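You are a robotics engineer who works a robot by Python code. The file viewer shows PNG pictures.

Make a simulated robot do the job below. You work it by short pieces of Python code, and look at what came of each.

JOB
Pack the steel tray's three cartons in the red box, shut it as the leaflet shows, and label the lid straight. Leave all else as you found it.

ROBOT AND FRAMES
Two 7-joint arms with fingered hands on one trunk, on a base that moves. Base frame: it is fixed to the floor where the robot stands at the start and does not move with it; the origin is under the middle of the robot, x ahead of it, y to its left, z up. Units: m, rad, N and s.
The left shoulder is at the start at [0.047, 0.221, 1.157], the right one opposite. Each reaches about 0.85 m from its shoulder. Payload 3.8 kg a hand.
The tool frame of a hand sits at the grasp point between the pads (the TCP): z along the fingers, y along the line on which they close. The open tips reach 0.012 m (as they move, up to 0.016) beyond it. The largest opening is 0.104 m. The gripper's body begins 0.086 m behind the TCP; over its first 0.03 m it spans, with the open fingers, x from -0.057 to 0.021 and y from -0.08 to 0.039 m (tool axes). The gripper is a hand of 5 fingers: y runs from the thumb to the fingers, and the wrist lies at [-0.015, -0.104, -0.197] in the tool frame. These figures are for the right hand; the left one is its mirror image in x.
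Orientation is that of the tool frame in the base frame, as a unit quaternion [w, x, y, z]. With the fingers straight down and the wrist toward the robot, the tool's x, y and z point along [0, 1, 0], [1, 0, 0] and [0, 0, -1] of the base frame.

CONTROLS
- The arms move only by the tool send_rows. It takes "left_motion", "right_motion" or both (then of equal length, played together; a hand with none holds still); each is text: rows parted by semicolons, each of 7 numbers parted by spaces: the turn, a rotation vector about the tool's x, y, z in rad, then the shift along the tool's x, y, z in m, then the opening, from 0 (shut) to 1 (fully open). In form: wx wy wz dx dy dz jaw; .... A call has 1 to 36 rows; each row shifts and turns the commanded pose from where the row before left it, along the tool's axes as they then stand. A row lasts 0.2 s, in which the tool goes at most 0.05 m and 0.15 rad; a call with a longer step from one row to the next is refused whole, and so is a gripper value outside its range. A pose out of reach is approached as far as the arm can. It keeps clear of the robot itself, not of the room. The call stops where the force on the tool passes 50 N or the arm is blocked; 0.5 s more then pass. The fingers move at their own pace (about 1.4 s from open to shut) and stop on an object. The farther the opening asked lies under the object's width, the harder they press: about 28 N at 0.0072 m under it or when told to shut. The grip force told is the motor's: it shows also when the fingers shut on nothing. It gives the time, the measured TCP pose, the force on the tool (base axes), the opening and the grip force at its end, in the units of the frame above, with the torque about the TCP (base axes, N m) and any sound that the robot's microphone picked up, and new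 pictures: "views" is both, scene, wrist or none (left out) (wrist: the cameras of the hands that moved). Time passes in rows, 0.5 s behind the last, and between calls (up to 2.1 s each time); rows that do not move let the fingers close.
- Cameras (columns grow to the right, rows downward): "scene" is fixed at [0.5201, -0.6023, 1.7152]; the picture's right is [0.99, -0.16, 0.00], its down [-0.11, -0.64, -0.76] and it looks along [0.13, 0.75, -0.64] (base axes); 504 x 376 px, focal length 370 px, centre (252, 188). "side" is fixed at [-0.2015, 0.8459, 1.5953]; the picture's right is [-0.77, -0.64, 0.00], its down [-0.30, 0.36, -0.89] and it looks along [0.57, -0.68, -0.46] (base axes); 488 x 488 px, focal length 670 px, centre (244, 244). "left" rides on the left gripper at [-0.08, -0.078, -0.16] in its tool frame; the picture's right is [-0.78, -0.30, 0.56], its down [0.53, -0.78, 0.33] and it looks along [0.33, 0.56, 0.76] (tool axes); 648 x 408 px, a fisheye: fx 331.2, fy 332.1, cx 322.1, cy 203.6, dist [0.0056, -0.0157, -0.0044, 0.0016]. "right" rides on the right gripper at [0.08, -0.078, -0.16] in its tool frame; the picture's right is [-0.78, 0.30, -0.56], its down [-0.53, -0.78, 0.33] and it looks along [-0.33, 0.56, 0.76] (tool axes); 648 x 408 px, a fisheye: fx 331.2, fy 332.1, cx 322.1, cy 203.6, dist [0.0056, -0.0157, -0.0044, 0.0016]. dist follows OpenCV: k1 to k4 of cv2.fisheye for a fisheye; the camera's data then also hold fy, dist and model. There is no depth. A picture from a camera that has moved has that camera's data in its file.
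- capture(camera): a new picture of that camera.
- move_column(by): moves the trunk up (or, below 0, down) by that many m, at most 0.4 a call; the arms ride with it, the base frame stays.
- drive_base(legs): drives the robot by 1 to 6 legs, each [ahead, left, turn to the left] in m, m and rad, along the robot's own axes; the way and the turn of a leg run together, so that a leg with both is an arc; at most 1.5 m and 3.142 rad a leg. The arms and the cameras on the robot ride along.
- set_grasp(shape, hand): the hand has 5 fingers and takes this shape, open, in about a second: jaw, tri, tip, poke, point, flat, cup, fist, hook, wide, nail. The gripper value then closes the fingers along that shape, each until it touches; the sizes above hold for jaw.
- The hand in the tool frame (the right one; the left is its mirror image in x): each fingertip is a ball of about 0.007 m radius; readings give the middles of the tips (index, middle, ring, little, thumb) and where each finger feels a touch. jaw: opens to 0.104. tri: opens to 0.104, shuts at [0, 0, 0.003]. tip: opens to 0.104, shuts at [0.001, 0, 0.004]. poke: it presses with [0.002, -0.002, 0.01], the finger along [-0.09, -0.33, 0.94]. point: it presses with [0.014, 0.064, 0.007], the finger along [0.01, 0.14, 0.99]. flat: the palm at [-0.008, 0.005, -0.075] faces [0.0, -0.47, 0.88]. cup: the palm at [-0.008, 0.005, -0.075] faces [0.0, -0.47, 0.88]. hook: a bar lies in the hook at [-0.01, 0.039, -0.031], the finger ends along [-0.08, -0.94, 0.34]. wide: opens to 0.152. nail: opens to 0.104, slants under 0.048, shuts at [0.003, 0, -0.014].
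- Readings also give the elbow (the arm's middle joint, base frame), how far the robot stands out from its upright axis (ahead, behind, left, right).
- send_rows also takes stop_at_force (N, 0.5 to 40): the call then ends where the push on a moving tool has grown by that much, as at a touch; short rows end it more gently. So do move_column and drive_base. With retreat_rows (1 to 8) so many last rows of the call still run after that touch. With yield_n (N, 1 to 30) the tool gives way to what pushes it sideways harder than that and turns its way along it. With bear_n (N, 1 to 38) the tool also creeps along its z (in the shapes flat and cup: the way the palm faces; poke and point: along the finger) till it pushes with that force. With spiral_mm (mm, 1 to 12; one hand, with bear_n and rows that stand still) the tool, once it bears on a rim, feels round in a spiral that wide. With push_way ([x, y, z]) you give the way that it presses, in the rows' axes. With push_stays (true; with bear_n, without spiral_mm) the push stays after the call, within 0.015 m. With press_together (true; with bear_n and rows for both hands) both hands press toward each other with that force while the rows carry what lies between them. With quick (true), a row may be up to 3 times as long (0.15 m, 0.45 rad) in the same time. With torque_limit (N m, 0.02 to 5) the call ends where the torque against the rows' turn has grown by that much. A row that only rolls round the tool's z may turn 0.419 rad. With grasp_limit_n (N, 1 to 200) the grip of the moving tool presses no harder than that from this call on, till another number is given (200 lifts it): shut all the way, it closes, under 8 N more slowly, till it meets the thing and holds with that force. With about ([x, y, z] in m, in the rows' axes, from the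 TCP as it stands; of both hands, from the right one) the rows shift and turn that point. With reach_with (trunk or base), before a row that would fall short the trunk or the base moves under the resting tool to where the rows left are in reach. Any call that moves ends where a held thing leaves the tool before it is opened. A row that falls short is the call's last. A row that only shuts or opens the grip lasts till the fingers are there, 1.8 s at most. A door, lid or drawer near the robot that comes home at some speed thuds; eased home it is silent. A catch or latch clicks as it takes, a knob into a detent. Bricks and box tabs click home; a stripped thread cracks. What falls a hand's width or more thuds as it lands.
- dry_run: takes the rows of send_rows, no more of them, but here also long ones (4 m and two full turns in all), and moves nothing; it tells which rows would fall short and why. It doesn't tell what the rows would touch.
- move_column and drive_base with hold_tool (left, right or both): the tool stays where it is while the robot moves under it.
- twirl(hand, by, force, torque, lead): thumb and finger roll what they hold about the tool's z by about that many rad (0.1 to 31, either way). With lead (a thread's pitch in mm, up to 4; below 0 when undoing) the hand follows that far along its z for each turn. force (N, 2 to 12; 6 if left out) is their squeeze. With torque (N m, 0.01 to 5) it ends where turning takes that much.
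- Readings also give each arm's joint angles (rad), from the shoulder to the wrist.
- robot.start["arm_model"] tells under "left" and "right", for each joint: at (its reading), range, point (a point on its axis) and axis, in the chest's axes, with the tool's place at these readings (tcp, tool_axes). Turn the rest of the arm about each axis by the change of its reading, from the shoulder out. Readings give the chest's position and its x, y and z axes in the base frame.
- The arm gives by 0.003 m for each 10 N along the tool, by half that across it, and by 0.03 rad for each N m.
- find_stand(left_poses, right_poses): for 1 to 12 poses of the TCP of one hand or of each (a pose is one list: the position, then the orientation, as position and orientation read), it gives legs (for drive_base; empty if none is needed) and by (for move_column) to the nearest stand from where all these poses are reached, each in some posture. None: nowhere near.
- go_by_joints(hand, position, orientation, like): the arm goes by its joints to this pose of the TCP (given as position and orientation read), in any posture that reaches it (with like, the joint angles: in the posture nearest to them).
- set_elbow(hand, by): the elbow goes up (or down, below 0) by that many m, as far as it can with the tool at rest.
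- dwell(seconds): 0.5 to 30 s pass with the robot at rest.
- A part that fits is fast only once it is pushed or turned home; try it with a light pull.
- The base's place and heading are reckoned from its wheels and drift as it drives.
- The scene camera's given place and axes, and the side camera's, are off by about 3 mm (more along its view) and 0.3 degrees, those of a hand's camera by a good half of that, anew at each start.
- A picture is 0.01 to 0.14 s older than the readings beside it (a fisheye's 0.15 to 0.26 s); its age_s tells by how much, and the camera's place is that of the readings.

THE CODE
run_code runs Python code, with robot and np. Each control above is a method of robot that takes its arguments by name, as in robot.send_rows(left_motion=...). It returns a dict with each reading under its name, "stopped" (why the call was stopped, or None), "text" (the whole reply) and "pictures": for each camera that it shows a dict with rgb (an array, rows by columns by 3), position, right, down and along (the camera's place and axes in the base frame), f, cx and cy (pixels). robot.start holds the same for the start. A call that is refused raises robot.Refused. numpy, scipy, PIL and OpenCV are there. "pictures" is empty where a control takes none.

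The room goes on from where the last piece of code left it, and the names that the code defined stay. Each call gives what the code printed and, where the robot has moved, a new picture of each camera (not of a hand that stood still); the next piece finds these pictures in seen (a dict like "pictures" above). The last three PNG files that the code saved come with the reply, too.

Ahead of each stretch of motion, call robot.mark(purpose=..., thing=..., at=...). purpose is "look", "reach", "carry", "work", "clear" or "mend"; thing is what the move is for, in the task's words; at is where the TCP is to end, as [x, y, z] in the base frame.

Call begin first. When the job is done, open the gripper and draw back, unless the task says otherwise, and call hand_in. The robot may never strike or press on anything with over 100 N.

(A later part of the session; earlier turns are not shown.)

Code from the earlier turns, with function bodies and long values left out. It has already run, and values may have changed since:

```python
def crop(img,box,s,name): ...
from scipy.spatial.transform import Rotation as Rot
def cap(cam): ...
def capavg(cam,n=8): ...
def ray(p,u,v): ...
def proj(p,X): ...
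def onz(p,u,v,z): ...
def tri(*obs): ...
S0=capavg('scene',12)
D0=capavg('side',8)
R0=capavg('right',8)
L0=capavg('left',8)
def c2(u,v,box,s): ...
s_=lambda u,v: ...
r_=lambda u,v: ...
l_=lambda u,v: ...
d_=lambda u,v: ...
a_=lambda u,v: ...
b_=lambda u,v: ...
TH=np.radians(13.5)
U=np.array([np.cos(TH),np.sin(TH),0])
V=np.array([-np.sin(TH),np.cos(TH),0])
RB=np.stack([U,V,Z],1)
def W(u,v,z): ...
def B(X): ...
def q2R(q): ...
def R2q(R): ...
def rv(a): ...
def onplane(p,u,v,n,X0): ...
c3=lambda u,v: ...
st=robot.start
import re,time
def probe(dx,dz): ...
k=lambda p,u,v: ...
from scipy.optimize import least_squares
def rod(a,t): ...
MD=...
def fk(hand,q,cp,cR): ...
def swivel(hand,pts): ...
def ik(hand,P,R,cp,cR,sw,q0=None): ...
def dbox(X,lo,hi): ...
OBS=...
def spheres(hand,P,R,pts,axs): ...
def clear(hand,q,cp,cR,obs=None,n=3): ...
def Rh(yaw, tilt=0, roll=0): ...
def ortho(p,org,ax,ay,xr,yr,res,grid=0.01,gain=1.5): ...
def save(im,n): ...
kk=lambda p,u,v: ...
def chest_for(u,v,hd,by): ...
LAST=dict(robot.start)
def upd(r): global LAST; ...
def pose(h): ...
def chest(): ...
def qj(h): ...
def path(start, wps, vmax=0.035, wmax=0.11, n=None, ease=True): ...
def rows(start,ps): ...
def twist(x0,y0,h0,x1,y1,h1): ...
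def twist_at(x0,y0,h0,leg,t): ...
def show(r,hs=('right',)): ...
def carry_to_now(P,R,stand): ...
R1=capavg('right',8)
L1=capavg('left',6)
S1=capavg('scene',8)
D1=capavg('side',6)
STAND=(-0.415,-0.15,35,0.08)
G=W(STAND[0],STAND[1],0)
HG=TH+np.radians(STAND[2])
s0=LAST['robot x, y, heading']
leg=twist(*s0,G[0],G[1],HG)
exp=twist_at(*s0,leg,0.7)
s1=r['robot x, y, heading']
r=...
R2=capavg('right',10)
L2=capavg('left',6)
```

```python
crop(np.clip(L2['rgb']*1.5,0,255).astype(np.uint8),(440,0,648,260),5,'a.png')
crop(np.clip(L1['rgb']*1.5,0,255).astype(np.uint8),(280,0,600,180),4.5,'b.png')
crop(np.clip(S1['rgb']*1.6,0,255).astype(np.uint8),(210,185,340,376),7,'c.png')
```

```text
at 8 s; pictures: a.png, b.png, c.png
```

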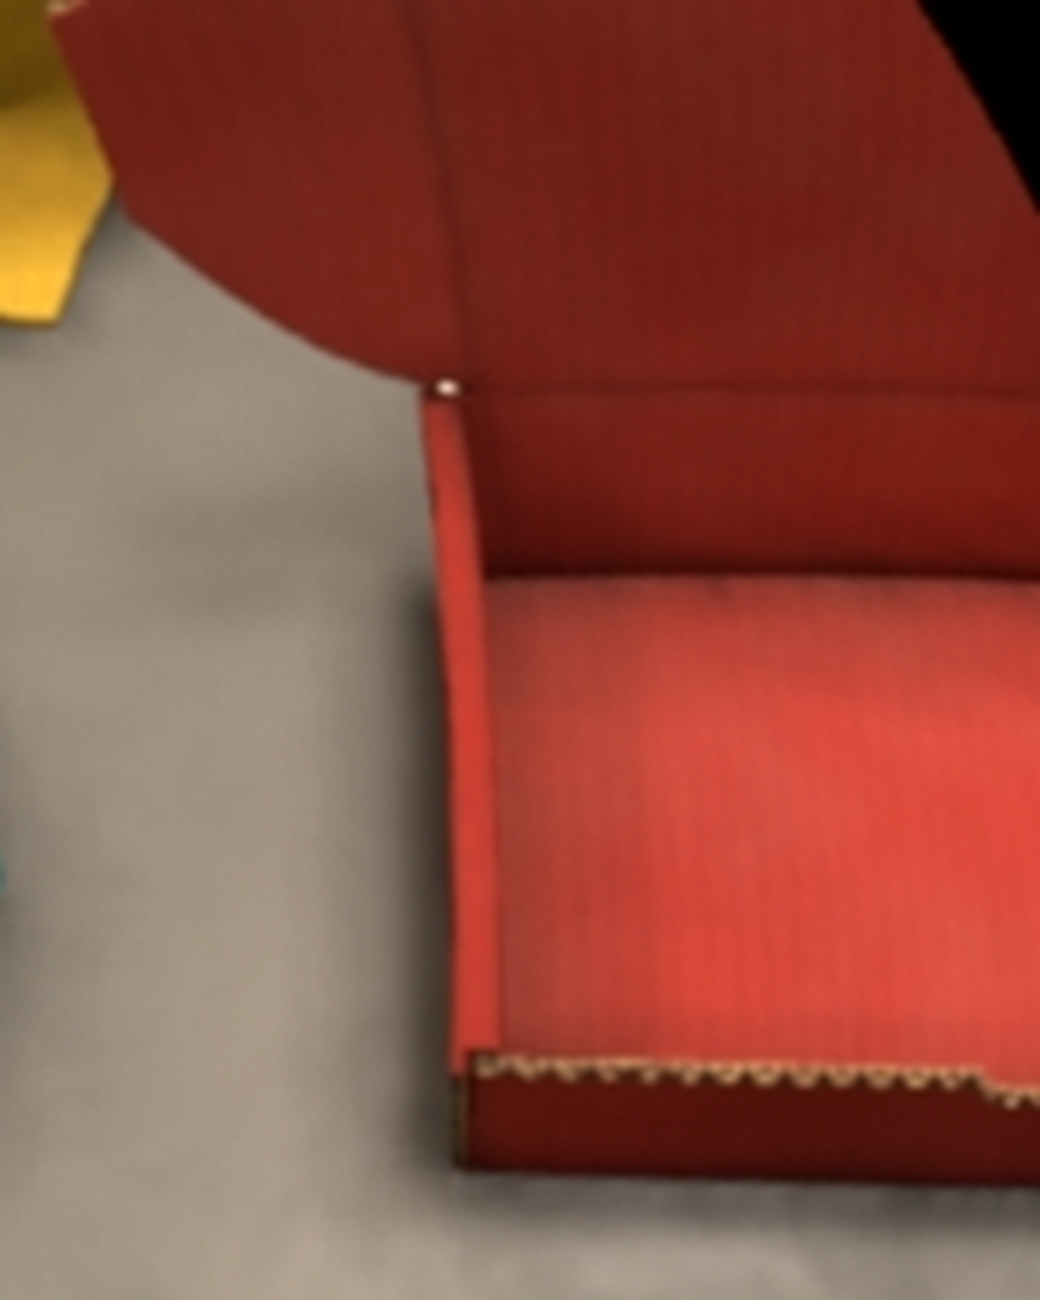

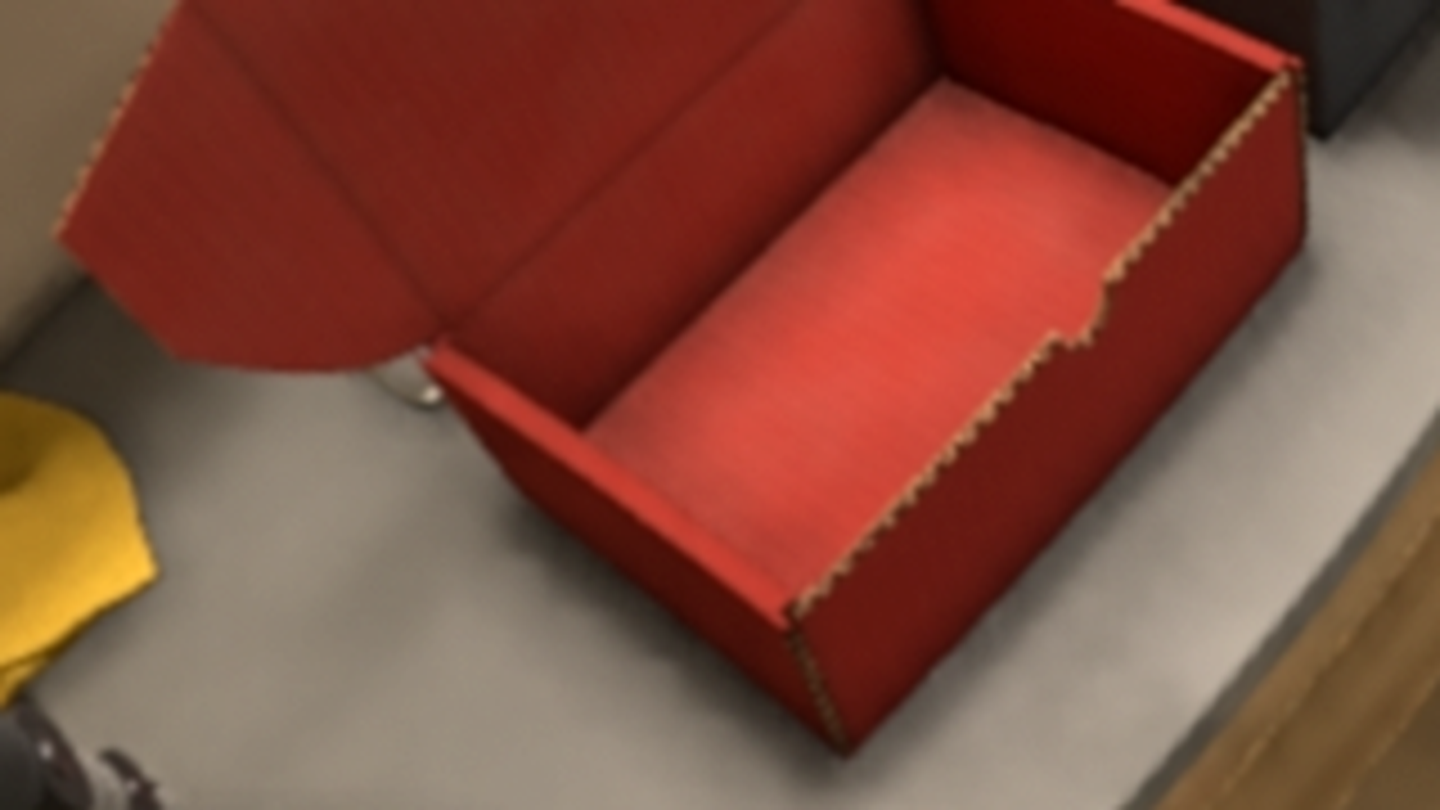

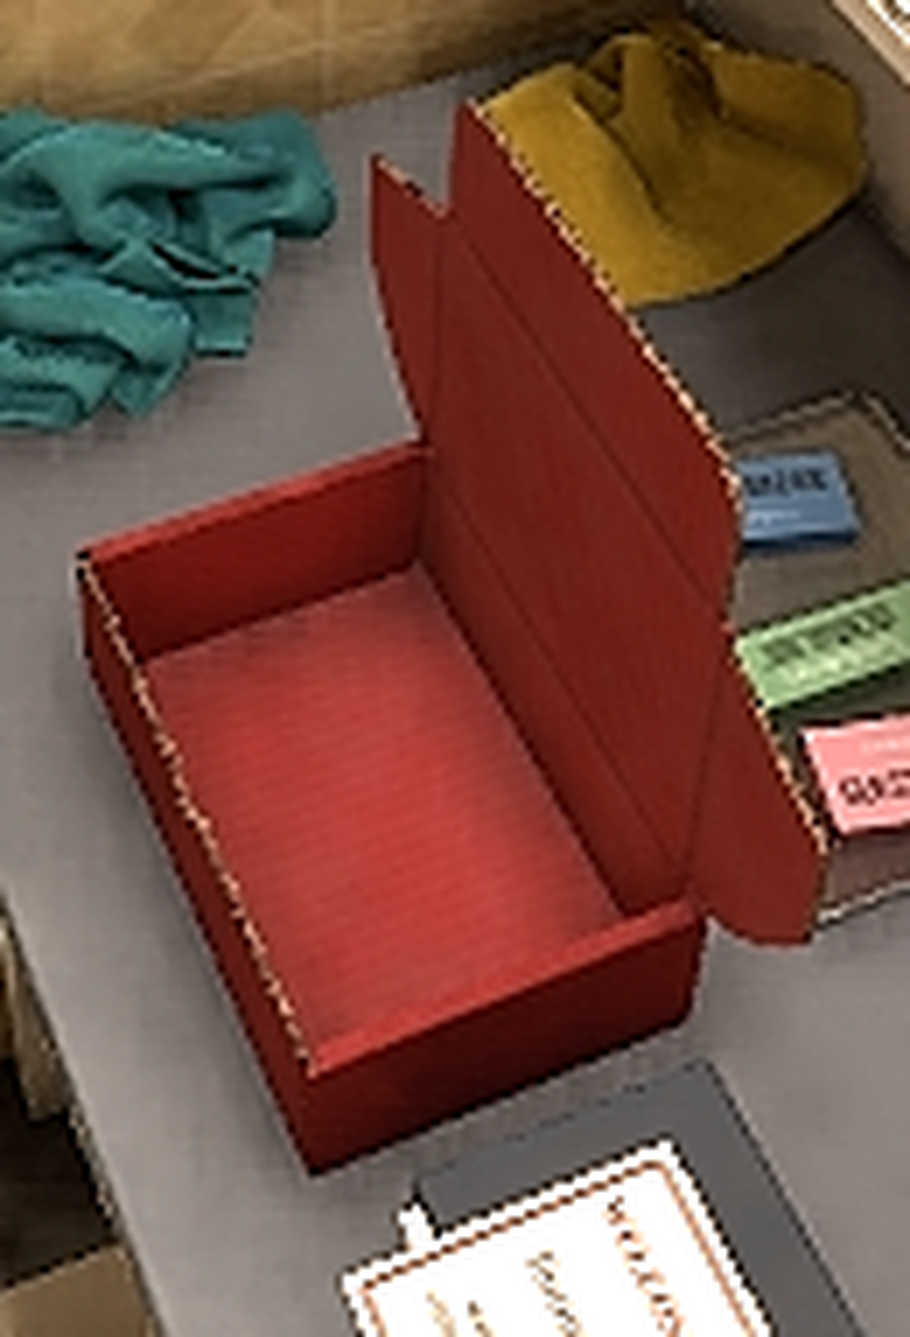

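```python
VW={'S':(S0,'scene',0),'D':(D0,'side',0),'R0':(R0,'right',0),'L0':(L0,'left',0),'R1':(R1,'right',0),'L1':(L1,'left',0),'R2':(R2,'right',1),'L2':(L2,'left',1)}
OB=[]
def add(view,org,s,**pts):
    for k,(u,v) in pts.items(): OB.append((view,k,np.array(c2(u,v,org,s))))
add('S',(210,185),7,FLt=(80,552),FRt=(314,1076),FRb=(312,1175),BRt=(700,918),BRb=(688,1022),BLt=(418,438),flapL=(375,155),flapR=(826,858),lBL=(670,1140),lFL=(340,1275))
add('S',(290,225),11,pBL=(655,668),pBR=(720,825),pFR=(445,868),pFL=(383,708),gBL=(598,455),gBR=(668,552),bBL=(430,268),bBR=(468,390))
add('D',(140,130),5,FLt=(365,862),FLb=(368,1020),flapR=(381,270))
add('D',(205,195),12,lBR=(588,278))
add('R0',(30,0),3.5,FLt=(83,120),FRt=(925,485),FRb=(800,605),FLb=(95,307),BRt=(1000,143))
add('R0',(290,60),7,lBL=(486,258),lBR=(822,478))
add('L0',(220,0),3.5,FLt=(740,325),FLb=(815,476),BLt=(430,140),flapL=(78,15),FRb=(1218,42))
add('R1',(180,0),5,FRt=(594,344),FRb=(458,499),FLb=(57,25),BRt=(835,270),BRb=(718,398),lBL=(900,442),lBR=(1056,630),lFL=(708,537),lFR=(888,765),flapR=(1177,160))
add('L1',(280,0),4.5,FLt=(785,630),FLb=(848,760),BLt=(425,362),FRt=(1303,63),FRb=(1307,245),flapL=(56,237))
add('R2',(0,0),4,FRt=(246,335),BRt=(812,514),BRb=(738,666),lBL=(532,683),lBR=(443,1047),lFL=(66,537))
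add('R2',(215,45),7,pFL=(378,598),pBL=(699,787),pBR=(655,965),pFR=(317,770),gFL=(268,363),gBL=(790,596),gBR=(788,716),gFR=(246,486),bFL=(447,150),bBL=(748,350),bBR=(710,460),bFR=(395,243),
    pFRb=(297,812),pBRb=(622,995),gFRb=(226,523),gBRb=(752,745),bFRb=(375,280),bBRb=(678,487))
add('L2',(440,0),5,FLt=(450,1075),FLb=(455,1170),BLt=(420,398),flapL=(48,14))
names=['zt','bu','bv','ba','bD','bW','bH','lu','lv','la','lL','lW','lz','fu','fv','fz']+[c+k for c in 'pgb' for k in('u','v','a','L','Wd','h')]
x0=dict(zt=0.827,bu=0,bv=0,ba=0,bD=0.145,bW=0.229,bH=0.072,lu=-0.034,lv=-0.218,la=0,lL=0.116,lW=0.076,lz=0.898,fu=0.074,fv=0.166,fz=1.013,pu=0.19,pv=-0.07,pa=-0.25,pL=0.07,pWd=0.045,ph=0.015,gu=0.195,gv=-0.01,ga=0,gL=0.122,gWd=0.033,gh=0.015)
names=list(x0)+['cu','cv','ca','cL','cWd','ch']; x0.update(cu=0.205,cv=0.065,ca=-0.25,cL=0.08,cWd=0.04,ch=0.015)
def rect(u,v,a,L,Wd,c):
    du=L/2*(1 if c[0]=='B' else -1); dv=Wd/2*(1 if c[1]=='L' else -1)
    return u+du*np.cos(a)-dv*np.sin(a),v+du*np.sin(a)+dv*np.cos(a)
def point(m,k):
    if k.startswith('flap'):
        s=1 if k[-1]=='L' else -1; a=m['ba']; return W(m['bu']+m['fu']*np.cos(a)-s*m['fv']*np.sin(a),m['bv']+m['fu']*np.sin(a)+s*m['fv']*np.cos(a),m['fz'])
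    if k[0] in 'FB': return W(*rect(m['bu'],m['bv'],m['ba'],m['bD'],m['bW'],k),m['zt']+(m['bH'] if k[2]=='t' else 0))
    if k[0]=='l': return W(*rect(m['lu'],m['lv'],m['la'],m['lL'],m['lW'],k[1:]),m['lz'])
    c={'p':'p','g':'g','b':'c'}[k[0]]
    return W(*rect(m[c+'u'],m[c+'v'],m[c+'a'],m[c+'L'],m[c+'Wd'],k[1:]),m['zt']+0.001+(0 if len(k)==4 else m[c+'h']))
CAMS=['scene','side','right','left']
def corr(p,e):
    A=np.stack([p['right'],p['down'],p['along']],1); A2=A@rv(e[3:6]); q=dict(p)
    q['position']=np.array(p['position'])+A@e[:3]; q['right'],q['down'],q['along']=A2.T; return q
PIV=W(-0.415,-0.15,0)
def moved(p,o):
    Rz=rv([0,0,o[2]]); q=dict(p); q['position']=PIV+Rz@(np.array(p['position'])-PIV)+[o[0],o[1],0]
    for k in('right','down','along'): q[k]=Rz@np.array(p[k])
    return q
def unpack(x):
    n=len(names); return dict(zip(names,x[:n])),{c:x[n+6*i:n+6*i+6] for i,c in enumerate(CAMS)},x[n+24:n+27],x[n+27:].reshape(-1,6)
def res(x,det=False):
    m,ce,od,ve=unpack(x); cams={}
    for i,(k,(p,c,e)) in enumerate(VW.items()):
        q=corr(p,ce[c]+ve[i]); q=moved(q,od) if e==0 else q; cams[k]=q
    rr=[(proj(cams[v],point(m,k))-uv) for v,k,uv in OB]
    if det: return rr
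    pr=[ce[c]/(np.r_[.003,.003,.005,[.0055]*3] if c in('scene','side') else np.r_[[.0017]*3,[.003]*3]) for c in CAMS]
    return np.r_[np.ravel(rr)/0.5,np.ravel(pr),od/[0.02,0.02,0.03],(ve/np.r_[[.0004]*3,[.0012]*3]).ravel()]
sol=least_squares(res,np.r_[[x0[k] for k in names],np.zeros(27+6*len(VW))],loss='soft_l1',x_scale=0.01)
M_,CE,OD,VE=unpack(sol.x); print({k:round(float(v),4) for k,v in M_.items()}); print(CE,OD)
print([(v,k,r.round(1).tolist()) for (v,k,uv),r in zip(OB,res(sol.x,True)) if np.abs(r).max()>0.9])
sd=np.sqrt(np.diag(np.linalg.inv(sol.jac.T@sol.jac))); print({k:round(float(s),4) for k,s in zip(names,sd) if k in('zt','bu','bv','gu','gv','gh','ph','ch','lz')})
```

```text
{'zt': 0.8238, 'bu': -0.0017, 'bv': 0.0026, 'ba': -0.0078, 'bD': 0.1486, 'bW': 0.2329, 'bH': 0.073, 'lu': -0.0383, 'lv': -0.217, 'la': -0.017, 'lL': 0.1146, 'lW': 0.0766, 'lz': 0.8976, 'fu': 0.0737, 'fv': 0.168, 'fz': 1.0126, 'pu': 0.2015, 'pv': -0.0618, 'pa': -0.2311, 'pL': 0.0733, 'pWd': 0.0463, 'ph': 0.0124, 'gu': 0.2042, 'gv': -0.0004, 'ga': -0.0357, 'gL': 0.126, 'gWd': 0.0342, 'gh': 0.0121, 'cu': 0.2136, 'cv': 0.0792, 'ca': -0.2769, 'cL': 0.0852, 'cWd': 0.043, 'ch': 0.0119}
{'scene': array([-0.0013, -0.0005, -0.0032, -0.0038,  0.0043,  0.0028]), 'side': array([ 0.0005,  0.0004, -0.0013, -0.0003,  0.0001, -0.0011]), 'right': array([ 0.0022,  0.0002,  0.0007, -0.0019, -0.0005,  0.0023]), 'left': array([-0.0007,  0.0002,  0.0014, -0.0034, -0.0031, -0.0037])} [-0.0047  0.0032  0.0011]
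[('L0', 'FRb', [-0.1, -1.2]), ('R1', 'FRt', [-0.9, -0.4]), ('R1', 'BRt', [1.1, -0.2]), ('R1', 'lFR', [1.0, -0.0]), ('L1', 'FRt', [-0.8, 1.1]), ('R2', 'BRb', [-1.0, -0.2]), ('R2', 'pFL', [0.9, 0.3]), ('R2', 'pFRb', [-1.2, -0.4]), ('L2', 'FLt', [0.7, -1.2])]
{'zt': 0.002, 'bu': 0.0014, 'bv': 0.0013, 'lz': 0.0019, 'ph': 0.0011, 'gu': 0.0016, 'gv': 0.0017, 'gh': 0.001, 'ch': 0.0011}
at 8 s; pictures: none, as the robot has not moved
```

```python
def fix(p,cam): return corr(p,CE[cam])
def jaw_now(h): return JAW[h]
JAW={'left':1.0,'right':1.0}
def sim(h,ps,sw=None,q=None,every=2,skip=()):
    q=qj(h) if q is None else q; cp,cR=chest()
    if sw is None: sw=np.degrees(swivel(h,fk(h,q,cp,cR)[2]))
    worst={}
    for i,(P,R,j) in enumerate(ps):
        if i%every and i!=len(ps)-1: continue
        q,ep,er,es=ik(h,P,R,cp,cR,np.radians(sw),q)
        if ep>0.002 or er>0.02: print('  ik miss',i,round(ep,3),round(er,2),q.round(2))
        for d,k,n in clear(h,q,cp,cR,n=5):
            if k not in skip and((k,n) not in worst or d<worst[(k,n)][0]): worst[(k,n)]=(d,i)
    print('  sim',h,round(sw),sorted([(d,k,n,i) for (k,n),(d,i) in worst.items()])[:5],'q',q.round(2))
def plan(h,wps,**kw):
    P,R=pose(h); return path((P,R,JAW[h]),wps,**kw)
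def run(h,ps,hold=0,**kw):
    ps=list(ps)+[ps[-1]]*hold
    r=robot.send_rows(**{h+'_motion':rows(pose(h),ps)},**kw); JAW[h]=ps[-1][2]; show(r,(h,))
    P,R=pose(h); print('   err',((P-ps[-1][0])@RB).round(4),Rot.from_matrix(R@ps[-1][1].T).as_rotvec().round(3)); return r
Rg=Rh(88,1)
wp=[(W(0.195,-0.17,0.945),Rh(82,2),0.7),(W(0.206,-0.06,0.895),Rg,0.48),(W(0.206,0.002,0.868),Rg,0.43)]
ps=plan('right',wp); print(len(ps)); sim('right',ps); sim('right',ps,45)
ps=plan('right',wp[:2]); r=run('right',ps); print(r['right_fingertips'])
```

```text
10
  sim right 68 [(0.024, 'flap2', 'cam', 9), (0.024, 'lid', 'cam', 8), (0.026, 'flap', 'cam', 9), (0.065, 'wallR', 'elbow', 0), (0.067, 'shelf', 'wrist', 9)] q [ 0.97  0.7  -0.98  1.1   1.56 -0.96 -0.82]
  sim right 45 [(0.024, 'flap2', 'cam', 9), (0.024, 'lid', 'cam', 8), (0.026, 'flap', 'cam', 9), (0.066, 'shelf', 'wrist', 9), (0.073, 'rack', 'elbow', 0)] q [ 0.79  0.54 -0.53  1.1   1.22 -1.16 -0.86]
t 10.3 stopped None
  | right hand out of reach, approached as far as the arm can: row 7 (row 7: joint 1, 5 at its end (1 is at the shoulder); short by 0.011 m and 0.017 rad)
  | right joints allow a turn about the tool's z of: [0.698, 0.0]
right B [ 0.2046 -0.0844  0.9071] F [-0.2  0.9  0.5] gap 0.0542 grip 0.0 sw 131 elbow [ 0.014 -0.377  1.29 ] q [-1.17  2.28  0.56  1.37  2.86 -0.54 -1.31]
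   clear [(0.044, 'flap2', 'cam'), (0.047, 'flap', 'cam'), (0.056, 'lid', 'cam')]
Traceback (most recent call last):
  File "code20", line 25, in <module>
    ps=plan('right',wp[:2]); r=run('right',ps); print(r['right_fingertips'])
                               ~~~^^^^^^^^^^^^
  File "code20", line 20, in run
    r=robot.send_rows(**{h+'_motion':rows(pose(h),ps)},**kw); JAW[h]=ps[-1][2]; show(r,(h,))
                                                                                ~~~~^^^^^^^^
  File "code14", line 11, in show
    ex={k:v for k,v in r.items() if k.startswith(h) and k.split('_',1)[1] not in('position','orientation','force','moment','finger_gap','gripper_force','shape','fingertips','joint angles','elbow')}
                                                        ~~~~~~~~~~~~~~^^^
IndexError: list index out of range
at 10 s; pictures: scene, right, side
```

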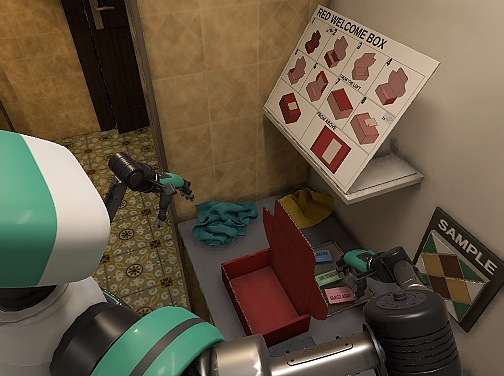

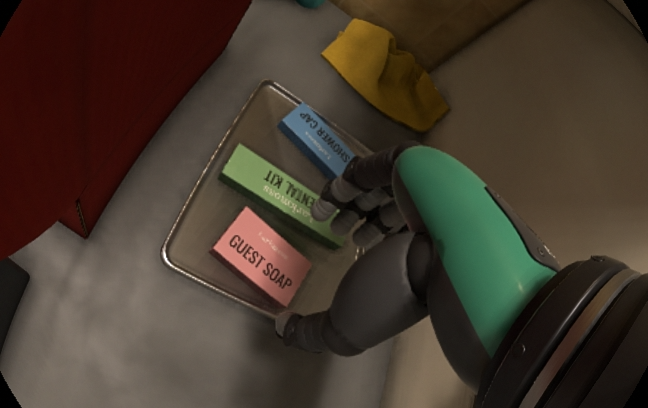

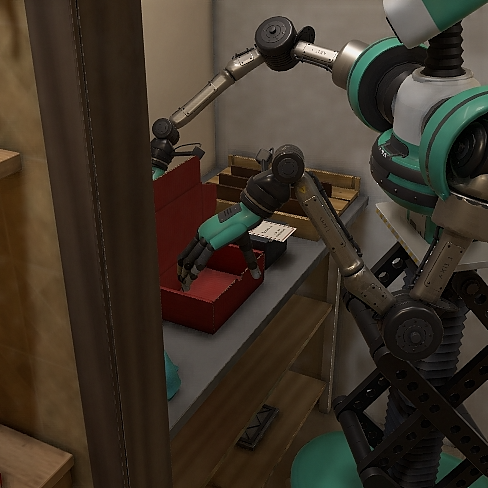

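```python
def show(r,hs=('right',)):
    upd(r); print('t',r.get('t'),'stopped',r['stopped'])
    for l in r['text'].split('\n'):
        if not re.match(r'(left_|right_|t:|trunk|robot x|stands|chest)',l): print('  |',l)
    for h in hs:
        P,R=pose(h); q=qj(h); pts=fk(h,q,*chest())[2]
        print(h,'B',B(P).round(4),'F',np.round(np.array(r[h+'_force'])@RB,1),'gap',r[h+'_finger_gap'],'grip',r[h+'_gripper_force'],'sw',round(np.degrees(swivel(h,pts))),'elbow',B(r[h+'_elbow']).round(3),'q',q.round(2))
        print('   clear',clear(h,q,*chest()))
        ex={k:v for k,v in r.items() if k.startswith(h+'_') and k.split('_',1)[1] not in('position','orientation','force','moment','finger_gap','gripper_force','shape','fingertips','joint angles','elbow')}
        if ex: print('   ',ex)
    return r
print(LAST['right_fingertips'],LAST['chest position'],JAW)
R3=capavg('right',8)
def jac(h,q,cp,cR):
    P,R,pts,axs=fk(h,q,cp,cR); return P,R,np.vstack([np.cross(axs,P-pts).T,axs.T]),pts
def follow(h,q,ps,start,w=None,k0=0,qn=None,sub=4):
    cp,cR=chest(); q=np.array(q,float); w=np.ones(7) if w is None else np.array(w); out=[]; pr=start
    for P,R,j in ps:
        for s in range(1,sub+1):
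            Pt=pr[0]+(P-pr[0])*s/sub; Rt=rv(Rot.from_matrix(R@pr[1].T).as_rotvec()*s/sub)@pr[1]
            for it in range(2):
                p,r,J,pts=jac(h,q,cp,cR); e=np.r_[Pt-p,Rot.from_matrix(Rt@r.T).as_rotvec()]
                Wi=np.diag(1/w); Jp=Wi@J.T@np.linalg.inv(J@Wi@J.T+1e-6*np.eye(6)); q=q+Jp@e
                if k0 and it==0: q=q+(np.eye(7)-Jp@J)@(k0*(qn-q))
        out.append(q.copy()); pr=(P,R)
    return out
q_old=np.array([-0.57,1.05,0.71,2.01,1.58,-1.13,-0.58]); s_old=fk('right',q_old,*chest())[:2]
for q in follow('right',q_old,ps,s_old): print(q.round(2),round(np.degrees(swivel('right',fk('right',q,*chest())[2]))))
print(qj('right'))
```

```text
[[0.0066, 0.0341, 0.004], [-0.0108, 0.0328, 0.0036], [-0.0271, 0.0343, -0.0004], [-0.0416, 0.0363, -0.0119], [0.0003, -0.0354, 0.0032]] [0.2619, -0.3066, 1.245] {'left': 1.0, 'right': 0.48000000000000004}
[-0.49  1.17  0.57  1.93  1.64 -1.07 -0.62] 73
[-0.29  1.4   0.22  1.79  1.82 -0.91 -0.71] 86
[ 0.29  1.29 -0.3   1.67  1.74 -1.   -0.74] 80
[ 0.47  1.13 -0.4   1.58  1.62 -1.09 -0.76] 71
[ 0.58  1.01 -0.48  1.49  1.54 -1.14 -0.78] 65
[ 0.67  0.9  -0.54  1.39  1.48 -1.16 -0.81] 61
[ 0.72  0.82 -0.58  1.33  1.43 -1.15 -0.82] 59
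[ 0.74  0.78 -0.6   1.3   1.41 -1.15 -0.82] 58
[-1.168  2.279  0.564  1.367  2.855 -0.543 -1.314]
at 10 s; pictures: none, as the robot has not moved
```

```python
qmid=MD['right']['rng'].mean(1); qh=np.array(st['right_joint angles'])
def follow2(h,q,ps,start,w=None,k0=0,qn=None,sub=2,lam=1e-6,wr=1.0,its=3):
    cp,cR=chest(); q=np.array(q,float); w=np.ones(7) if w is None else np.array(w,float); out=[]; pr=start; rng=MD[h]['rng']
    Sx=np.diag([1,1,1,wr,wr,wr])
    for P,R,j in ps:
        for s in range(1,sub+1):
            Pt=pr[0]+(P-pr[0])*s/sub; Rt=rv(Rot.from_matrix(R@pr[1].T).as_rotvec()*s/sub)@pr[1]
            for it in range(its):
                p,r,J,pts=jac(h,q,cp,cR); e=Sx@np.r_[Pt-p,Rot.from_matrix(Rt@r.T).as_rotvec()]; J=Sx@J
                Wi=np.diag(1/w); Jp=Wi@J.T@np.linalg.inv(J@Wi@J.T+lam*np.eye(6)); q=q+Jp@e
                if k0 and it==0: q=q+(np.eye(7)-Jp@J)@(k0*(qn-q))
                q=np.clip(q,rng[:,0],rng[:,1])
        out.append(q.copy()); pr=(P,R)
    return out
for nm,kw in {'plain':{},'damp':dict(lam=1e-3,wr=0.3,its=10),'damp2':dict(lam=1e-2,wr=0.5,its=20),'w_sh':dict(w=[4,4,2,2,1,1,1]),'w_sh2':dict(w=[10,10,10,10,1,1,1]),'w1':dict(w=[3,1,1,1,1,1,1]),'w_wr':dict(w=[1,1,1,1,3,3,3]),'mid':dict(k0=0.05,qn=qmid),'home':dict(k0=0.05,qn=qh),'keep':dict(k0=0.3,qn=q_old)}.items():
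    o=follow2('right',q_old,ps,s_old,**kw); print(nm,o[6].round(2),[round(x[1],2) for x in o])
cp,cR=chest(); qn_=qj('right')
for P,R,sw in [(W(0.2,-0.2,0.96),Rh(82,2),55),(W(0.206,-0.06,0.91),Rg,55),(W(0.22,-0.12,0.95),Rg,55)]:
    qt,*e=ik('right',P,R,cp,cR,np.radians(sw),[0.6,0.8,-0.5,1.4,1.4,-1.1,-0.8]); print(qt.round(2))
    for t in np.linspace(0,1,9):
        q=qn_+(qt-qn_)*t; print('   ',B(fk('right',q,cp,cR)[0]).round(3),clear('right',q,cp,cR,n=2))
```

```text
plain [ 0.67  0.76 -0.46  1.33  1.35 -1.22 -0.83] [np.float64(1.17), np.float64(1.4), np.float64(1.13), np.float64(1.03), np.float64(0.93), np.float64(0.83), np.float64(0.76), np.float64(0.72)]
damp [ 0.71  0.81 -0.56  1.33  1.42 -1.16 -0.82] [np.float64(1.17), np.float64(1.4), np.float64(1.27), np.float64(1.12), np.float64(1.0), np.float64(0.89), np.float64(0.81), np.float64(0.77)]
damp2 [ 0.7   0.81 -0.55  1.33  1.41 -1.17 -0.82] [np.float64(1.17), np.float64(1.4), np.float64(1.26), np.float64(1.11), np.float64(0.99), np.float64(0.89), np.float64(0.81), np.float64(0.77)]
w_sh [-1.15  2.32  0.57  1.33  2.86 -0.54 -1.36] [np.float64(1.17), np.float64(1.45), np.float64(1.87), np.float64(2.02), np.float64(2.13), np.float64(2.24), np.float64(2.32), np.float64(2.36)]
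w_sh2 [-1.15  2.34  0.54  1.33  2.86 -0.54 -1.39] [np.float64(1.19), np.float64(1.49), np.float64(1.87), np.float64(2.05), np.float64(2.18), np.float64(2.27), np.float64(2.34), np.float64(2.38)]
w1 [-1.15  2.32  0.57  1.33  2.86 -0.54 -1.35] [np.float64(1.19), np.float64(1.48), np.float64(1.88), np.float64(2.02), np.float64(2.14), np.float64(2.24), np.float64(2.32), np.float64(2.36)]
w_wr [ 0.75  0.86 -0.66  1.33  1.48 -1.12 -0.82] [np.float64(1.14), np.float64(1.26), np.float64(1.24), np.float64(1.13), np.float64(1.03), np.float64(0.93), np.float64(0.86), np.float64(0.82)]
mid [ 0.66  0.75 -0.44  1.33  1.33 -1.23 -0.84] [np.float64(1.11), np.float64(1.23), np.float64(1.18), np.float64(1.05), np.float64(0.94), np.float64(0.83), np.float64(0.75), np.float64(0.71)]
home [ 0.59  0.6  -0.21  1.33  1.15 -1.36 -0.88] [np.float64(1.08), np.float64(1.12), np.float64(1.03), np.float64(0.91), np.float64(0.79), np.float64(0.68), np.float64(0.6), np.float64(0.55)]
keep [ 0.59  0.59 -0.2   1.33  1.13 -1.37 -0.89] [np.float64(1.17), np.float64(1.4), np.float64(1.12), np.float64(0.91), np.float64(0.77), np.float64(0.67), np.float64(0.59), np.float64(0.54)]
[ 0.27  0.97  0.01  1.6   1.47 -1.34 -0.81]
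    [ 0.206 -0.086  0.908] [(0.044, 'flap2', 'cam'), (0.047, 'flap', 'cam')]
    [ 0.238 -0.155  0.951] [(0.068, 'wallB', 'palm'), (0.107, 'flap', 'cam')]
    [ 0.251 -0.218  0.979] [(0.057, 'wallB', 'palm'), (0.141, 'wallR', 'elbow')]
    [ 0.248 -0.268  0.99 ] [(0.059, 'wallB', 'palm'), (0.108, 'wallR', 'elbow')]
    [ 0.238 -0.298  0.987] [(0.068, 'wallB', 'palm'), (0.088, 'wallR', 'elbow')]
    [ 0.225 -0.305  0.974] [(0.079, 'wallB', 'palm'), (0.081, 'wallR', 'elbow')]
    [ 0.214 -0.29   0.961] [(0.083, 'wallR', 'elbow'), (0.089, 'wallB', 'palm')]
    [ 0.205 -0.253  0.954] [(0.096, 'wallB', 'palm'), (0.1, 'wallR', 'elbow')]
    [ 0.2  -0.2   0.96] [(0.103, 'wallB', 'palm'), (0.105, 'flap', 'palm')]
[ 0.73  0.77 -0.55  1.32  1.38 -1.19 -0.8 ]
    [ 0.206 -0.086  0.908] [(0.044, 'flap2', 'cam'), (0.047, 'flap', 'cam')]
    [ 0.265 -0.189  0.958] [(0.044, 'wallB', 'palm'), (0.128, 'flap', 'cam')]
    [ 0.285 -0.281  0.98 ] [(0.026, 'wallB', 'palm'), (0.124, 'rack', 'palm')]
    [ 0.28  -0.342  0.97 ] [(0.03, 'wallB', 'palm'), (0.092, 'wallR', 'elbow')]
    [ 0.262 -0.36   0.938] [(0.044, 'wallB', 'palm'), (0.064, 'rack', 'palm')]
    [ 0.244 -0.331  0.9  ] [(0.027, 'rack', 'palm'), (0.057, 'wallB', 'palm')]
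    [ 0.23  -0.262  0.876] [(0.048, 'rack', 'palm'), (0.068, 'wallB', 'palm')]
    [ 0.219 -0.166  0.877] [(0.074, 'flap', 'cam'), (0.079, 'wallB', 'palm')]
    [ 0.206 -0.06   0.91 ] [(0.039, 'flap2', 'cam'), (0.039, 'lid', 'cam')]
[ 0.67  0.88 -0.4   1.38  1.45 -1.31 -0.85]
    [ 0.206 -0.086  0.908] [(0.044, 'flap2', 'cam'), (0.047, 'flap', 'cam')]
    [ 0.259 -0.177  0.961] [(0.05, 'wallB', 'palm'), (0.125, 'flap', 'cam')]
    [ 0.278 -0.259  0.99 ] [(0.033, 'wallB', 'palm'), (0.131, 'wallR', 'elbow')]
    [ 0.276 -0.318  0.992] [(0.034, 'wallB', 'palm'), (0.098, 'wallR', 'elbow')]
    [ 0.262 -0.343  0.974] [(0.045, 'wallB', 'palm'), (0.084, 'wallR', 'elbow')]
    [ 0.248 -0.33   0.947] [(0.056, 'wallB', 'palm'), (0.074, 'rack', 'palm')]
    [ 0.236 -0.281  0.927] [(0.064, 'wallB', 'palm'), (0.073, 'rack', 'palm')]
    [ 0.228 -0.207  0.925] [(0.072, 'wallB', 'palm'), (0.121, 'rack', 'flange')]
    [ 0.22 -0.12  0.95] [(0.079, 'wallB', 'wrist'), (0.095, 'flap', 'cam')]
at 10 s; pictures: none, as the robot has not moved
```

```python
WS=[[4,4,2,2,1,1,1],[10,10,10,10,1,1,1],[3,1,1,1,1,1,1]]
OBS['table']=([-0.139,-0.69,0],[0.38,0.39,0.824])
def sim2(h,ps,q=None,start=None,ws=WS[:2],skip=(),verbose=False):
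    q=qj(h) if q is None else q; cp,cR=chest(); start=start or fk(h,q,cp,cR)[:2]; res_=[]
    for w in ws:
        o=follow2(h,q,ps,start,w=w); worst={}; sws=[]; miss=0
        for i,qq in enumerate(o):
            P,R,pts,axs=fk(h,qq,cp,cR); sws.append(round(np.degrees(swivel(h,pts)))); miss=max(miss,np.linalg.norm(P-ps[i][0]))
            for d,k,n in clear(h,qq,cp,cR,n=5):
                if k not in skip and((k,n) not in worst or d<worst[(k,n)][0]): worst[(k,n)]=(d,i)
        o=np.array(o); print('  sim',h,'sw',sws[0],min(sws),max(sws),sws[-1],'q2max',o[:,1].max().round(2),'q4',o[:,3].min().round(2),o[:,3].max().round(2),'q6',o[:,5].min().round(2),'miss',round(miss,3),sorted([(d,k,n,i) for (k,n),(d,i) in worst.items()])[:3])
        res_.append(o[-1])
    return res_[0]
def seq(q,legs):
    for nm,wps in legs:
        s=fk('right',q,*chest())[:2]; p=path((s[0],s[1],0.4),[(a,b,0.4) for a,b in wps]); print(nm,len(p)); q=sim2('right',p,q,s)
    return q
def out_path(u0,v0,R0_,uf,vf,Rf):
    return [(W(u0,v0-0.005,0.872),R0_),(W(0.195,-0.15,0.93),Rh(78,2)),(W(0.13,-0.235,0.965),Rh(55,4)),(W(0.03,-0.235,0.975),Rh(30,5)),(W(-0.03,-0.15,0.97),Rh(10,5)),(W(uf-0.01,vf,0.935),Rf),(W(uf,vf,0.84),Rf)]
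def in_path(u0,v0,R0_,uf,vf,Rf):
    return [(W(uf-0.01,vf,0.935),Rf),(W(-0.03,-0.15,0.97),Rh(10,5)),(W(0.03,-0.235,0.975),Rh(30,5)),(W(0.13,-0.235,0.965),Rh(55,4)),(W(0.195,-0.15,0.93),Rh(78,2)),(W(u0,v0-0.005,0.872),R0_),(W(u0,v0,0.838),R0_)]
for sw in (45,58):
    print('=====',sw)
    q,*e=ik('right',W(0.2,-0.18,0.955),Rh(82,2),*chest(),np.radians(sw),[0.6,0.8,-0.5,1.4,1.4,-1.1,-0.8])
    q=seq(q,[('to green',[(W(0.206,-0.05,0.885),Rg),(W(0.206,0.002,0.865),Rg),(W(0.206,0.002,0.838),Rg)]),('green out',out_path(0.206,0.002,Rg,0.03,0,Rh(0,10))),
    ('to pink',in_path(0.212,-0.064,Rh(79,1),0.03,0,Rh(0,10))),('pink out',out_path(0.212,-0.064,Rh(79,1),-0.025,-0.04,Rh(0,0))),('to blue',in_path(0.225,0.076,Rh(74,1),-0.025,-0.04,Rh(0,0)))])
```

```text
===== 45
to green 8
  sim right sw 45 38 45 38 q2max 0.8 q4 1.02 1.55 q6 -1.41 miss 0.0 [(0.011, 'flap', 'fore', 7), (0.024, 'flap2', 'cam', 5), (0.024, 'lid', 'cam', 5)]
  sim right sw 44 30 44 30 q2max 0.79 q4 1.02 1.55 q6 -1.42 miss 0.0 [(0.003, 'flap', 'fore', 7), (0.024, 'flap2', 'cam', 5), (0.024, 'lid', 'cam', 5)]
green out 25
  sim right sw 38 12 51 13 q2max 0.86 q4 1.09 2.51 q6 -1.86 miss 0.118 [(0.009, 'disp', 'palm', 15), (0.011, 'flap', 'palm', 24), (0.011, 'flap2', 'palm', 24)]
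  sim right sw 38 21 76 22 q2max 1.23 q4 1.09 2.51 q6 -1.92 miss 0.124 [(0.011, 'flap', 'palm', 24), (0.011, 'flap2', 'palm', 24), (0.011, 'lid', 'palm', 24)]
to pink 24
  sim right sw 13 12 59 49 q2max 0.99 q4 1.24 2.51 q6 -1.86 miss 0.115 [(0.01, 'disp', 'palm', 8), (0.013, 'flap', 'palm', 0), (0.013, 'flap2', 'palm', 0)]
  sim right sw 13 12 67 46 q2max 1.1 q4 1.24 2.51 q6 -1.86 miss 0.117 [(0.013, 'flap', 'palm', 0), (0.013, 'flap2', 'palm', 0), (0.013, 'lid', 'palm', 0)]
pink out 22
  sim right sw 49 19 64 21 q2max 1.06 q4 1.3 2.51 q6 -2.01 miss 0.117 [(0.018, 'flap2', 'cam', 0), (0.019, 'flap', 'cam', 0), (0.02, 'disp', 'palm', 13)]
  sim right sw 49 23 89 24 q2max 1.42 q4 1.3 2.51 q6 -2.01 miss 0.12 [(0.018, 'flap2', 'cam', 0), (0.019, 'flap', 'cam', 0), (0.022, 'rack', 'elbow', 17)]
to blue 26
  sim right sw 20 19 81 46 q2max 1.3 q4 0.79 2.51 q6 -2.01 miss 0.116 [(-0.002, 'flap2', 'fore', 25), (0.006, 'lid', 'fore', 25), (0.009, 'flap', 'fore', 25)]
  sim right sw 20 19 138 136 q2max 2.57 q4 1.06 2.51 q6 -2.01 miss 0.215 [(-0.021, 'shelf', 'flange', 24), (-0.004, 'shelf', 'wrist', 21), (-0.002, 'wallB', 'palm', 25)]
===== 58
to green 8
  sim right sw 57 45 57 45 q2max 0.96 q4 1.02 1.55 q6 -1.27 miss 0.0 [(0.018, 'flap', 'fore', 7), (0.024, 'flap', 'cam', 6), (0.024, 'flap2', 'cam', 5)]
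  sim right sw 55 38 55 38 q2max 0.94 q4 1.02 1.55 q6 -1.3 miss 0.0 [(0.011, 'flap', 'fore', 7), (0.024, 'flap2', 'cam', 5), (0.024, 'lid', 'cam', 5)]
green out 25
  sim right sw 45 23 70 24 q2max 1.14 q4 1.09 2.51 q6 -1.93 miss 0.122 [(0.011, 'flap', 'palm', 24), (0.011, 'flap2', 'palm', 24), (0.011, 'lid', 'palm', 24)]
  sim right sw 45 43 179 63 q2max 2.57 q4 1.09 2.51 q6 -1.2 miss 0.755 [(0.024, 'flap', 'cam', 0), (0.024, 'flap2', 'cam', 0), (0.024, 'lid', 'cam', 0)]
to pink 24
  sim right sw 24 23 83 56 q2max 1.33 q4 1.24 2.51 q6 -1.92 miss 0.119 [(0.013, 'flap', 'palm', 0), (0.013, 'flap2', 'palm', 0), (0.013, 'lid', 'palm', 0)]
  sim right sw 24 23 137 137 q2max 2.42 q4 1.29 2.51 q6 -1.93 miss 0.122 [(0.013, 'flap', 'palm', 0), (0.013, 'flap2', 'palm', 0), (0.013, 'lid', 'palm', 0)]
pink out 22
  sim right sw 56 26 89 28 q2max 1.43 q4 1.3 2.51 q6 -2.01 miss 0.12 [(0.018, 'flap2', 'cam', 0), (0.019, 'flap', 'cam', 0), (0.022, 'rack', 'elbow', 17)]
  sim right sw 56 45 130 46 q2max 2.16 q4 1.3 2.51 q6 -2.01 miss 0.14 [(0.015, 'flap', 'palm', 14), (0.018, 'flap2', 'cam', 0), (0.019, 'flap', 'cam', 0)]
to blue 26
  sim right sw 27 26 137 134 q2max 2.57 q4 1.06 2.51 q6 -2.01 miss 0.217 [(-0.03, 'shelf', 'flange', 25), (-0.01, 'shelf', 'wrist', 21), (0.002, 'wallB', 'palm', 25)]
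  sim right sw 27 26 138 136 q2max 2.57 q4 1.06 2.51 q6 -2.01 miss 0.215 [(-0.021, 'shelf', 'flange', 24), (-0.004, 'shelf', 'wrist', 21), (-0.002, 'wallB', 'palm', 25)]
at 10 s; pictures: none, as the robot has not moved
```

```python
def vias(): return [(W(0.198,-0.125,0.93),Rh(80,2)),(W(0.175,-0.185,1.01),Rh(70,4)),(W(0.09,-0.19,1.055),Rh(58,6)),(W(0.005,-0.13,1.035),Rh(45,8)),(W(-0.015,-0.06,0.985),Rh(20,8))]
def out_path(u0,v0,R0_,uf,vf,Rf): return [(W(u0,v0-0.005,0.872),R0_)]+vias()+[(W(uf-0.012,vf,0.925),Rf),(W(uf,vf,0.84),Rf)]
def in_path(u0,v0,R0_,uf,vf,Rf): return [(W(uf-0.012,vf,0.925),Rf)]+vias()[::-1]+[(W(u0,v0-0.005,0.872),R0_),(W(u0,v0,0.838),R0_)]
for sw in (80,95):
    print('=====',sw)
    q,*e=ik('right',W(0.2,-0.18,0.955),Rh(82,2),*chest(),np.radians(sw),[1.3,1.1,-1.5,1.5,1.9,-0.8,-0.8]); print(q.round(2),e)
    qn_=qj('right')
    print([ (B(fk('right',qn_+(q-qn_)*t,*chest())[0]).round(2).tolist(),clear('right',qn_+(q-qn_)*t,*chest(),n=1)[0][0]) for t in np.linspace(0,1,7)])
    q=seq(q,[('to green',[(W(0.206,-0.05,0.885),Rg),(W(0.206,0.002,0.865),Rg),(W(0.206,0.002,0.838),Rg)]),('green out',out_path(0.206,0.002,Rg,0.03,0,Rh(0,10))),
    ('to pink',in_path(0.212,-0.064,Rh(79,1),0.03,0,Rh(0,10))),('pink out',out_path(0.212,-0.064,Rh(79,1),-0.025,-0.04,Rh(0,0))),('to blue',in_path(0.225,0.076,Rh(74,1),-0.025,-0.04,Rh(0,0)))])
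```

```text
===== 80
[ 0.56  1.27 -0.56  1.59  1.77 -1.02 -0.79] [np.float64(4.565771097859314e-15), np.float64(8.261855609168631e-16), np.float64(2.6645352591003757e-15)]
[([0.21, -0.09, 0.91], 0.044), ([0.25, -0.18, 0.96], 0.055), ([0.26, -0.26, 0.99], 0.045), ([0.25, -0.3, 0.99], 0.055), ([0.23, -0.3, 0.97], 0.07), ([0.22, -0.26, 0.95], 0.086), ([0.2, -0.18, 0.96], 0.101)]
to green 8
  sim right sw 76 59 76 59 q2max 1.19 q4 1.02 1.55 q6 -1.09 miss 0.0 [(0.024, 'flap', 'cam', 6), (0.024, 'flap2', 'cam', 5), (0.024, 'lid', 'cam', 5)]
  sim right sw 76 54 76 54 q2max 1.19 q4 1.02 1.55 q6 -1.11 miss 0.0 [(0.024, 'flap', 'cam', 6), (0.024, 'flap2', 'cam', 5), (0.024, 'lid', 'cam', 5)]
green out 25
  sim right sw 59 47 118 49 q2max 2.09 q4 1.09 2.51 q6 -1.95 miss 0.077 [(0.005, 'lid', 'palm', 15), (0.006, 'flap2', 'palm', 15), (0.011, 'flap', 'palm', 24)]
  sim right sw 59 47 113 48 q2max 2.02 q4 1.09 2.51 q6 -1.95 miss 0.076 [(0.004, 'lid', 'palm', 15), (0.008, 'flap2', 'palm', 15), (0.011, 'flap', 'palm', 24)]
to pink 23
  sim right sw 49 47 123 58 q2max 2.15 q4 1.24 2.51 q6 -1.95 miss 0.075 [(0.004, 'lid', 'palm', 7), (0.008, 'flap2', 'palm', 7), (0.014, 'flap', 'palm', 0)]
  sim right sw 49 48 113 64 q2max 2.03 q4 1.24 2.51 q6 -1.95 miss 0.073 [(0.002, 'lid', 'palm', 7), (0.008, 'flap2', 'palm', 7), (0.014, 'flap', 'palm', 0)]
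pink out 23
  sim right sw 58 58 137 124 q2max 2.57 q4 1.3 2.51 q6 -1.46 miss 0.105 [(-0.012, 'flap', 'palm', 22), (-0.012, 'flap2', 'palm', 22), (-0.012, 'lid', 'palm', 13)]
  sim right sw 58 37 124 39 q2max 2.17 q4 1.3 2.51 q6 -2.01 miss 0.076 [(0.002, 'lid', 'palm', 13), (0.007, 'flap2', 'palm', 13), (0.019, 'flap', 'cam', 0)]
to blue 27
  sim right sw 122 70 137 134 q2max 2.57 q4 1.06 2.51 q6 -1.45 miss 0.217 [(-0.03, 'shelf', 'flange', 26), (-0.01, 'shelf', 'wrist', 22), (-0.003, 'lid', 'palm', 8)]
  sim right sw 122 73 138 136 q2max 2.57 q4 1.06 2.51 q6 -1.45 miss 0.215 [(-0.021, 'shelf', 'flange', 25), (-0.005, 'shelf', 'wrist', 22), (-0.002, 'lid', 'palm', 8)]
===== 95
[ 1.25  1.39 -1.41  1.59  2.01 -0.85 -0.86] [np.float64(2.3638215830386344e-13), np.float64(5.777855154069294e-13), np.float64(1.7561507803520726e-12)]
[([0.21, -0.09, 0.91], 0.044), ([0.27, -0.21, 0.98], 0.04), ([0.28, -0.31, 1.01], 0.031), ([0.26, -0.36, 0.99], 0.048), ([0.24, -0.33, 0.96], 0.068), ([0.22, -0.26, 0.94], 0.085), ([0.2, -0.18, 0.96], 0.101)]
to green 8
  sim right sw 95 90 95 91 q2max 1.33 q4 1.02 1.55 q6 -0.84 miss 0.0 [(0.024, 'flap', 'cam', 6), (0.024, 'flap2', 'cam', 5), (0.024, 'lid', 'cam', 5)]
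  sim right sw 95 89 95 90 q2max 1.33 q4 1.02 1.55 q6 -0.84 miss 0.0 [(0.024, 'flap', 'cam', 6), (0.024, 'flap2', 'cam', 5), (0.024, 'lid', 'cam', 5)]
green out 25
  sim right sw 90 78 95 81 q2max 1.86 q4 1.09 2.51 q6 -1.87 miss 0.075 [(0.002, 'lid', 'palm', 15), (0.011, 'flap', 'palm', 24), (0.011, 'flap2', 'palm', 24)]
  sim right sw 90 78 95 79 q2max 1.86 q4 1.09 2.51 q6 -1.88 miss 0.075 [(0.002, 'lid', 'palm', 15), (0.011, 'flap', 'palm', 24), (0.011, 'flap2', 'palm', 24)]
to pink 23
  sim right sw 80 79 96 96 q2max 1.85 q4 1.25 2.51 q6 -1.86 miss 0.074 [(-0.002, 'lid', 'palm', 7), (0.012, 'flap2', 'palm', 7), (0.014, 'flap', 'palm', 0)]
  sim right sw 81 80 98 98 q2max 1.85 q4 1.25 2.51 q6 -1.85 miss 0.074 [(-0.002, 'lid', 'palm', 7), (0.012, 'flap2', 'palm', 7), (0.014, 'flap', 'palm', 0)]
pink out 23
  sim right sw 95 77 95 80 q2max 1.86 q4 1.3 2.51 q6 -1.88 miss 0.073 [(-0.003, 'lid', 'palm', 13), (0.015, 'flap2', 'palm', 13), (0.019, 'flap', 'cam', 0)]
  sim right sw 95 78 95 79 q2max 1.85 q4 1.3 2.51 q6 -1.88 miss 0.073 [(-0.003, 'lid', 'palm', 13), (0.015, 'flap2', 'palm', 13), (0.019, 'flap', 'cam', 0)]
to blue 27
  sim right sw 79 77 95 88 q2max 1.85 q4 0.79 2.51 q6 -1.88 miss 0.073 [(0.002, 'lid', 'palm', 8), (0.016, 'flap2', 'palm', 8), (0.019, 'lid', 'cam', 21)]
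  sim right sw 79 79 95 90 q2max 1.85 q4 0.79 2.51 q6 -1.87 miss 0.073 [(0.002, 'lid', 'palm', 8), (0.016, 'flap2', 'palm', 8), (0.019, 'lid', 'cam', 21)]
at 10 s; pictures: none, as the robot has not moved
```

```python
HELD=None
def spheres(hand,P,R,pts,axs):
    S=[];N=[]
    def add(n,a,b,r,k=6):
        for t in np.linspace(0,1,k): S.append(np.r_[a+(b-a)*t,r]); N.append(n)
    add('upper',pts[1],pts[3],0.04); add('elbow',pts[3]-axs[3]*0.025,pts[3]+axs[3]*0.025,0.052,3); add('fore',pts[3],pts[5],0.03,14)
    add('wrist',pts[5]-axs[5]*0.025,pts[5]+axs[5]*0.025,0.033,3)
    sx=1 if hand=='right' else -1
    T=lambda x,y,z:P+R@np.array([sx*x,y,z])
    add('flange',T(-0.015,-0.075,-0.155),T(-0.015,-0.06,-0.135),0.042,2); add('cam',T(0.04,-0.08,-0.16),T(0.08,-0.082,-0.166),0.022,3)
    for x in (0.003,-0.038):
        add('palm',T(x,-0.04,-0.115),T(x,0.022,-0.075),0.02,4); add('fing',T(x,0.033,-0.06),T(x,0.036,-0.03),0.013,2)
    if HELD is not None:
        add('held',T(HELD[0],0,0.003),T(HELD[1],0,0.003),HELD[2],6)
    return np.array(S),N
robot.mark(purpose='mend',thing='right arm posture',at=W(0.195,-0.17,0.95).tolist())
ps=plan('right',[(W(0.2,-0.14,0.935),Rh(84,2),0.5),(W(0.18,-0.2,0.965),Rh(80,2),0.5)]); sim2('right',ps)
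print(robot.dry_run(right_motion=rows(pose('right'),ps))['text'])
r=run('right',ps)
q=qj('right')
for P,R in [(W(0.195,-0.17,0.95),Rh(82,2)),(W(0.18,-0.2,0.965),Rh(80,2))]:
    qt,*e=ik('right',P,R,*chest(),np.radians(95),[1.3,1.4,-1.5,1.6,2.0,-0.8,-0.8]); print(qt.round(2),np.round(e,3))
    print([ (B(fk('right',q+(qt-q)*t,*chest())[0]).round(3).tolist(),clear('right',q+(qt-q)*t,*chest(),n=1)[0]) for t in np.linspace(0,1,7)])
```

```text
sim right sw 130 114 130 114 q2max 2.22 q4 1.42 1.71 q6 -0.64 miss 0.0 [(0.054, 'flap', 'cam', 0), (0.057, 'flap2', 'cam', 0), (0.07, 'lid', 'cam', 0)]
  sim right sw 129 106 129 106 q2max 2.21 q4 1.42 1.71 q6 -0.72 miss 0.0 [(0.054, 'flap', 'cam', 0), (0.057, 'flap2', 'cam', 0), (0.07, 'lid', 'cam', 0)]
every row is in reach
right fingertips at the last pose, as now bent (base frame): [[0.855, -0.169, 0.963], [0.872, -0.169, 0.963], [0.888, -0.167, 0.968], [0.903, -0.165, 0.98], [0.865, -0.238, 0.962]]
t 11.8 stopped None
  | right joints allow a turn about the tool's z of: [0.698, -2.269]
right B [ 0.1809 -0.1999  0.9651] F [ 1.1  1.  -0.8] gap 0.0516 grip 0.1 sw 115 elbow [-0.056 -0.508  1.294] q [-0.55  1.83  0.19  1.71  2.37 -0.63 -1.02]
   clear [(0.086, 'flap', 'palm'), (0.093, 'flap2', 'palm'), (0.108, 'wallR', 'elbow')]
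   err [0.0009 0.0001 0.0001] [ 0.003 -0.009  0.007]
[ 1.23  1.37 -1.41  1.6   1.98 -0.83 -0.83] [ 0.  0. -0.]
[([0.181, -0.201, 0.965], (0.086, 'flap', 'palm')), ([0.195, -0.239, 0.968], (0.089, 'wallR', 'elbow')), ([0.199, -0.256, 0.962], (0.08, 'wallR', 'elbow')), ([0.197, -0.252, 0.951], (0.08, 'wallR', 'elbow')), ([0.194, -0.23, 0.944], (0.089, 'wallR', 'elbow')), ([0.192, -0.2, 0.942], (0.1, 'flap', 'palm')), ([0.195, -0.17, 0.95], (0.096, 'flap', 'palm'))]
[ 0.98  1.49 -1.13  1.71  1.97 -0.84 -0.8 ] [0. 0. 0.]
[([0.181, -0.201, 0.965], (0.086, 'flap', 'palm')), ([0.19, -0.23, 0.971], (0.093, 'wallR', 'elbow')), ([0.192, -0.247, 0.971], (0.082, 'wallR', 'elbow')), ([0.19, -0.25, 0.968], (0.078, 'wallR', 'elbow')), ([0.186, -0.241, 0.964], (0.08, 'wallR', 'elbow')), ([0.182, -0.223, 0.962], (0.087, 'wallR', 'elbow')), ([0.18, -0.2, 0.965], (0.086, 'flap', 'palm'))]
at 12 s; pictures: scene, right, side
```

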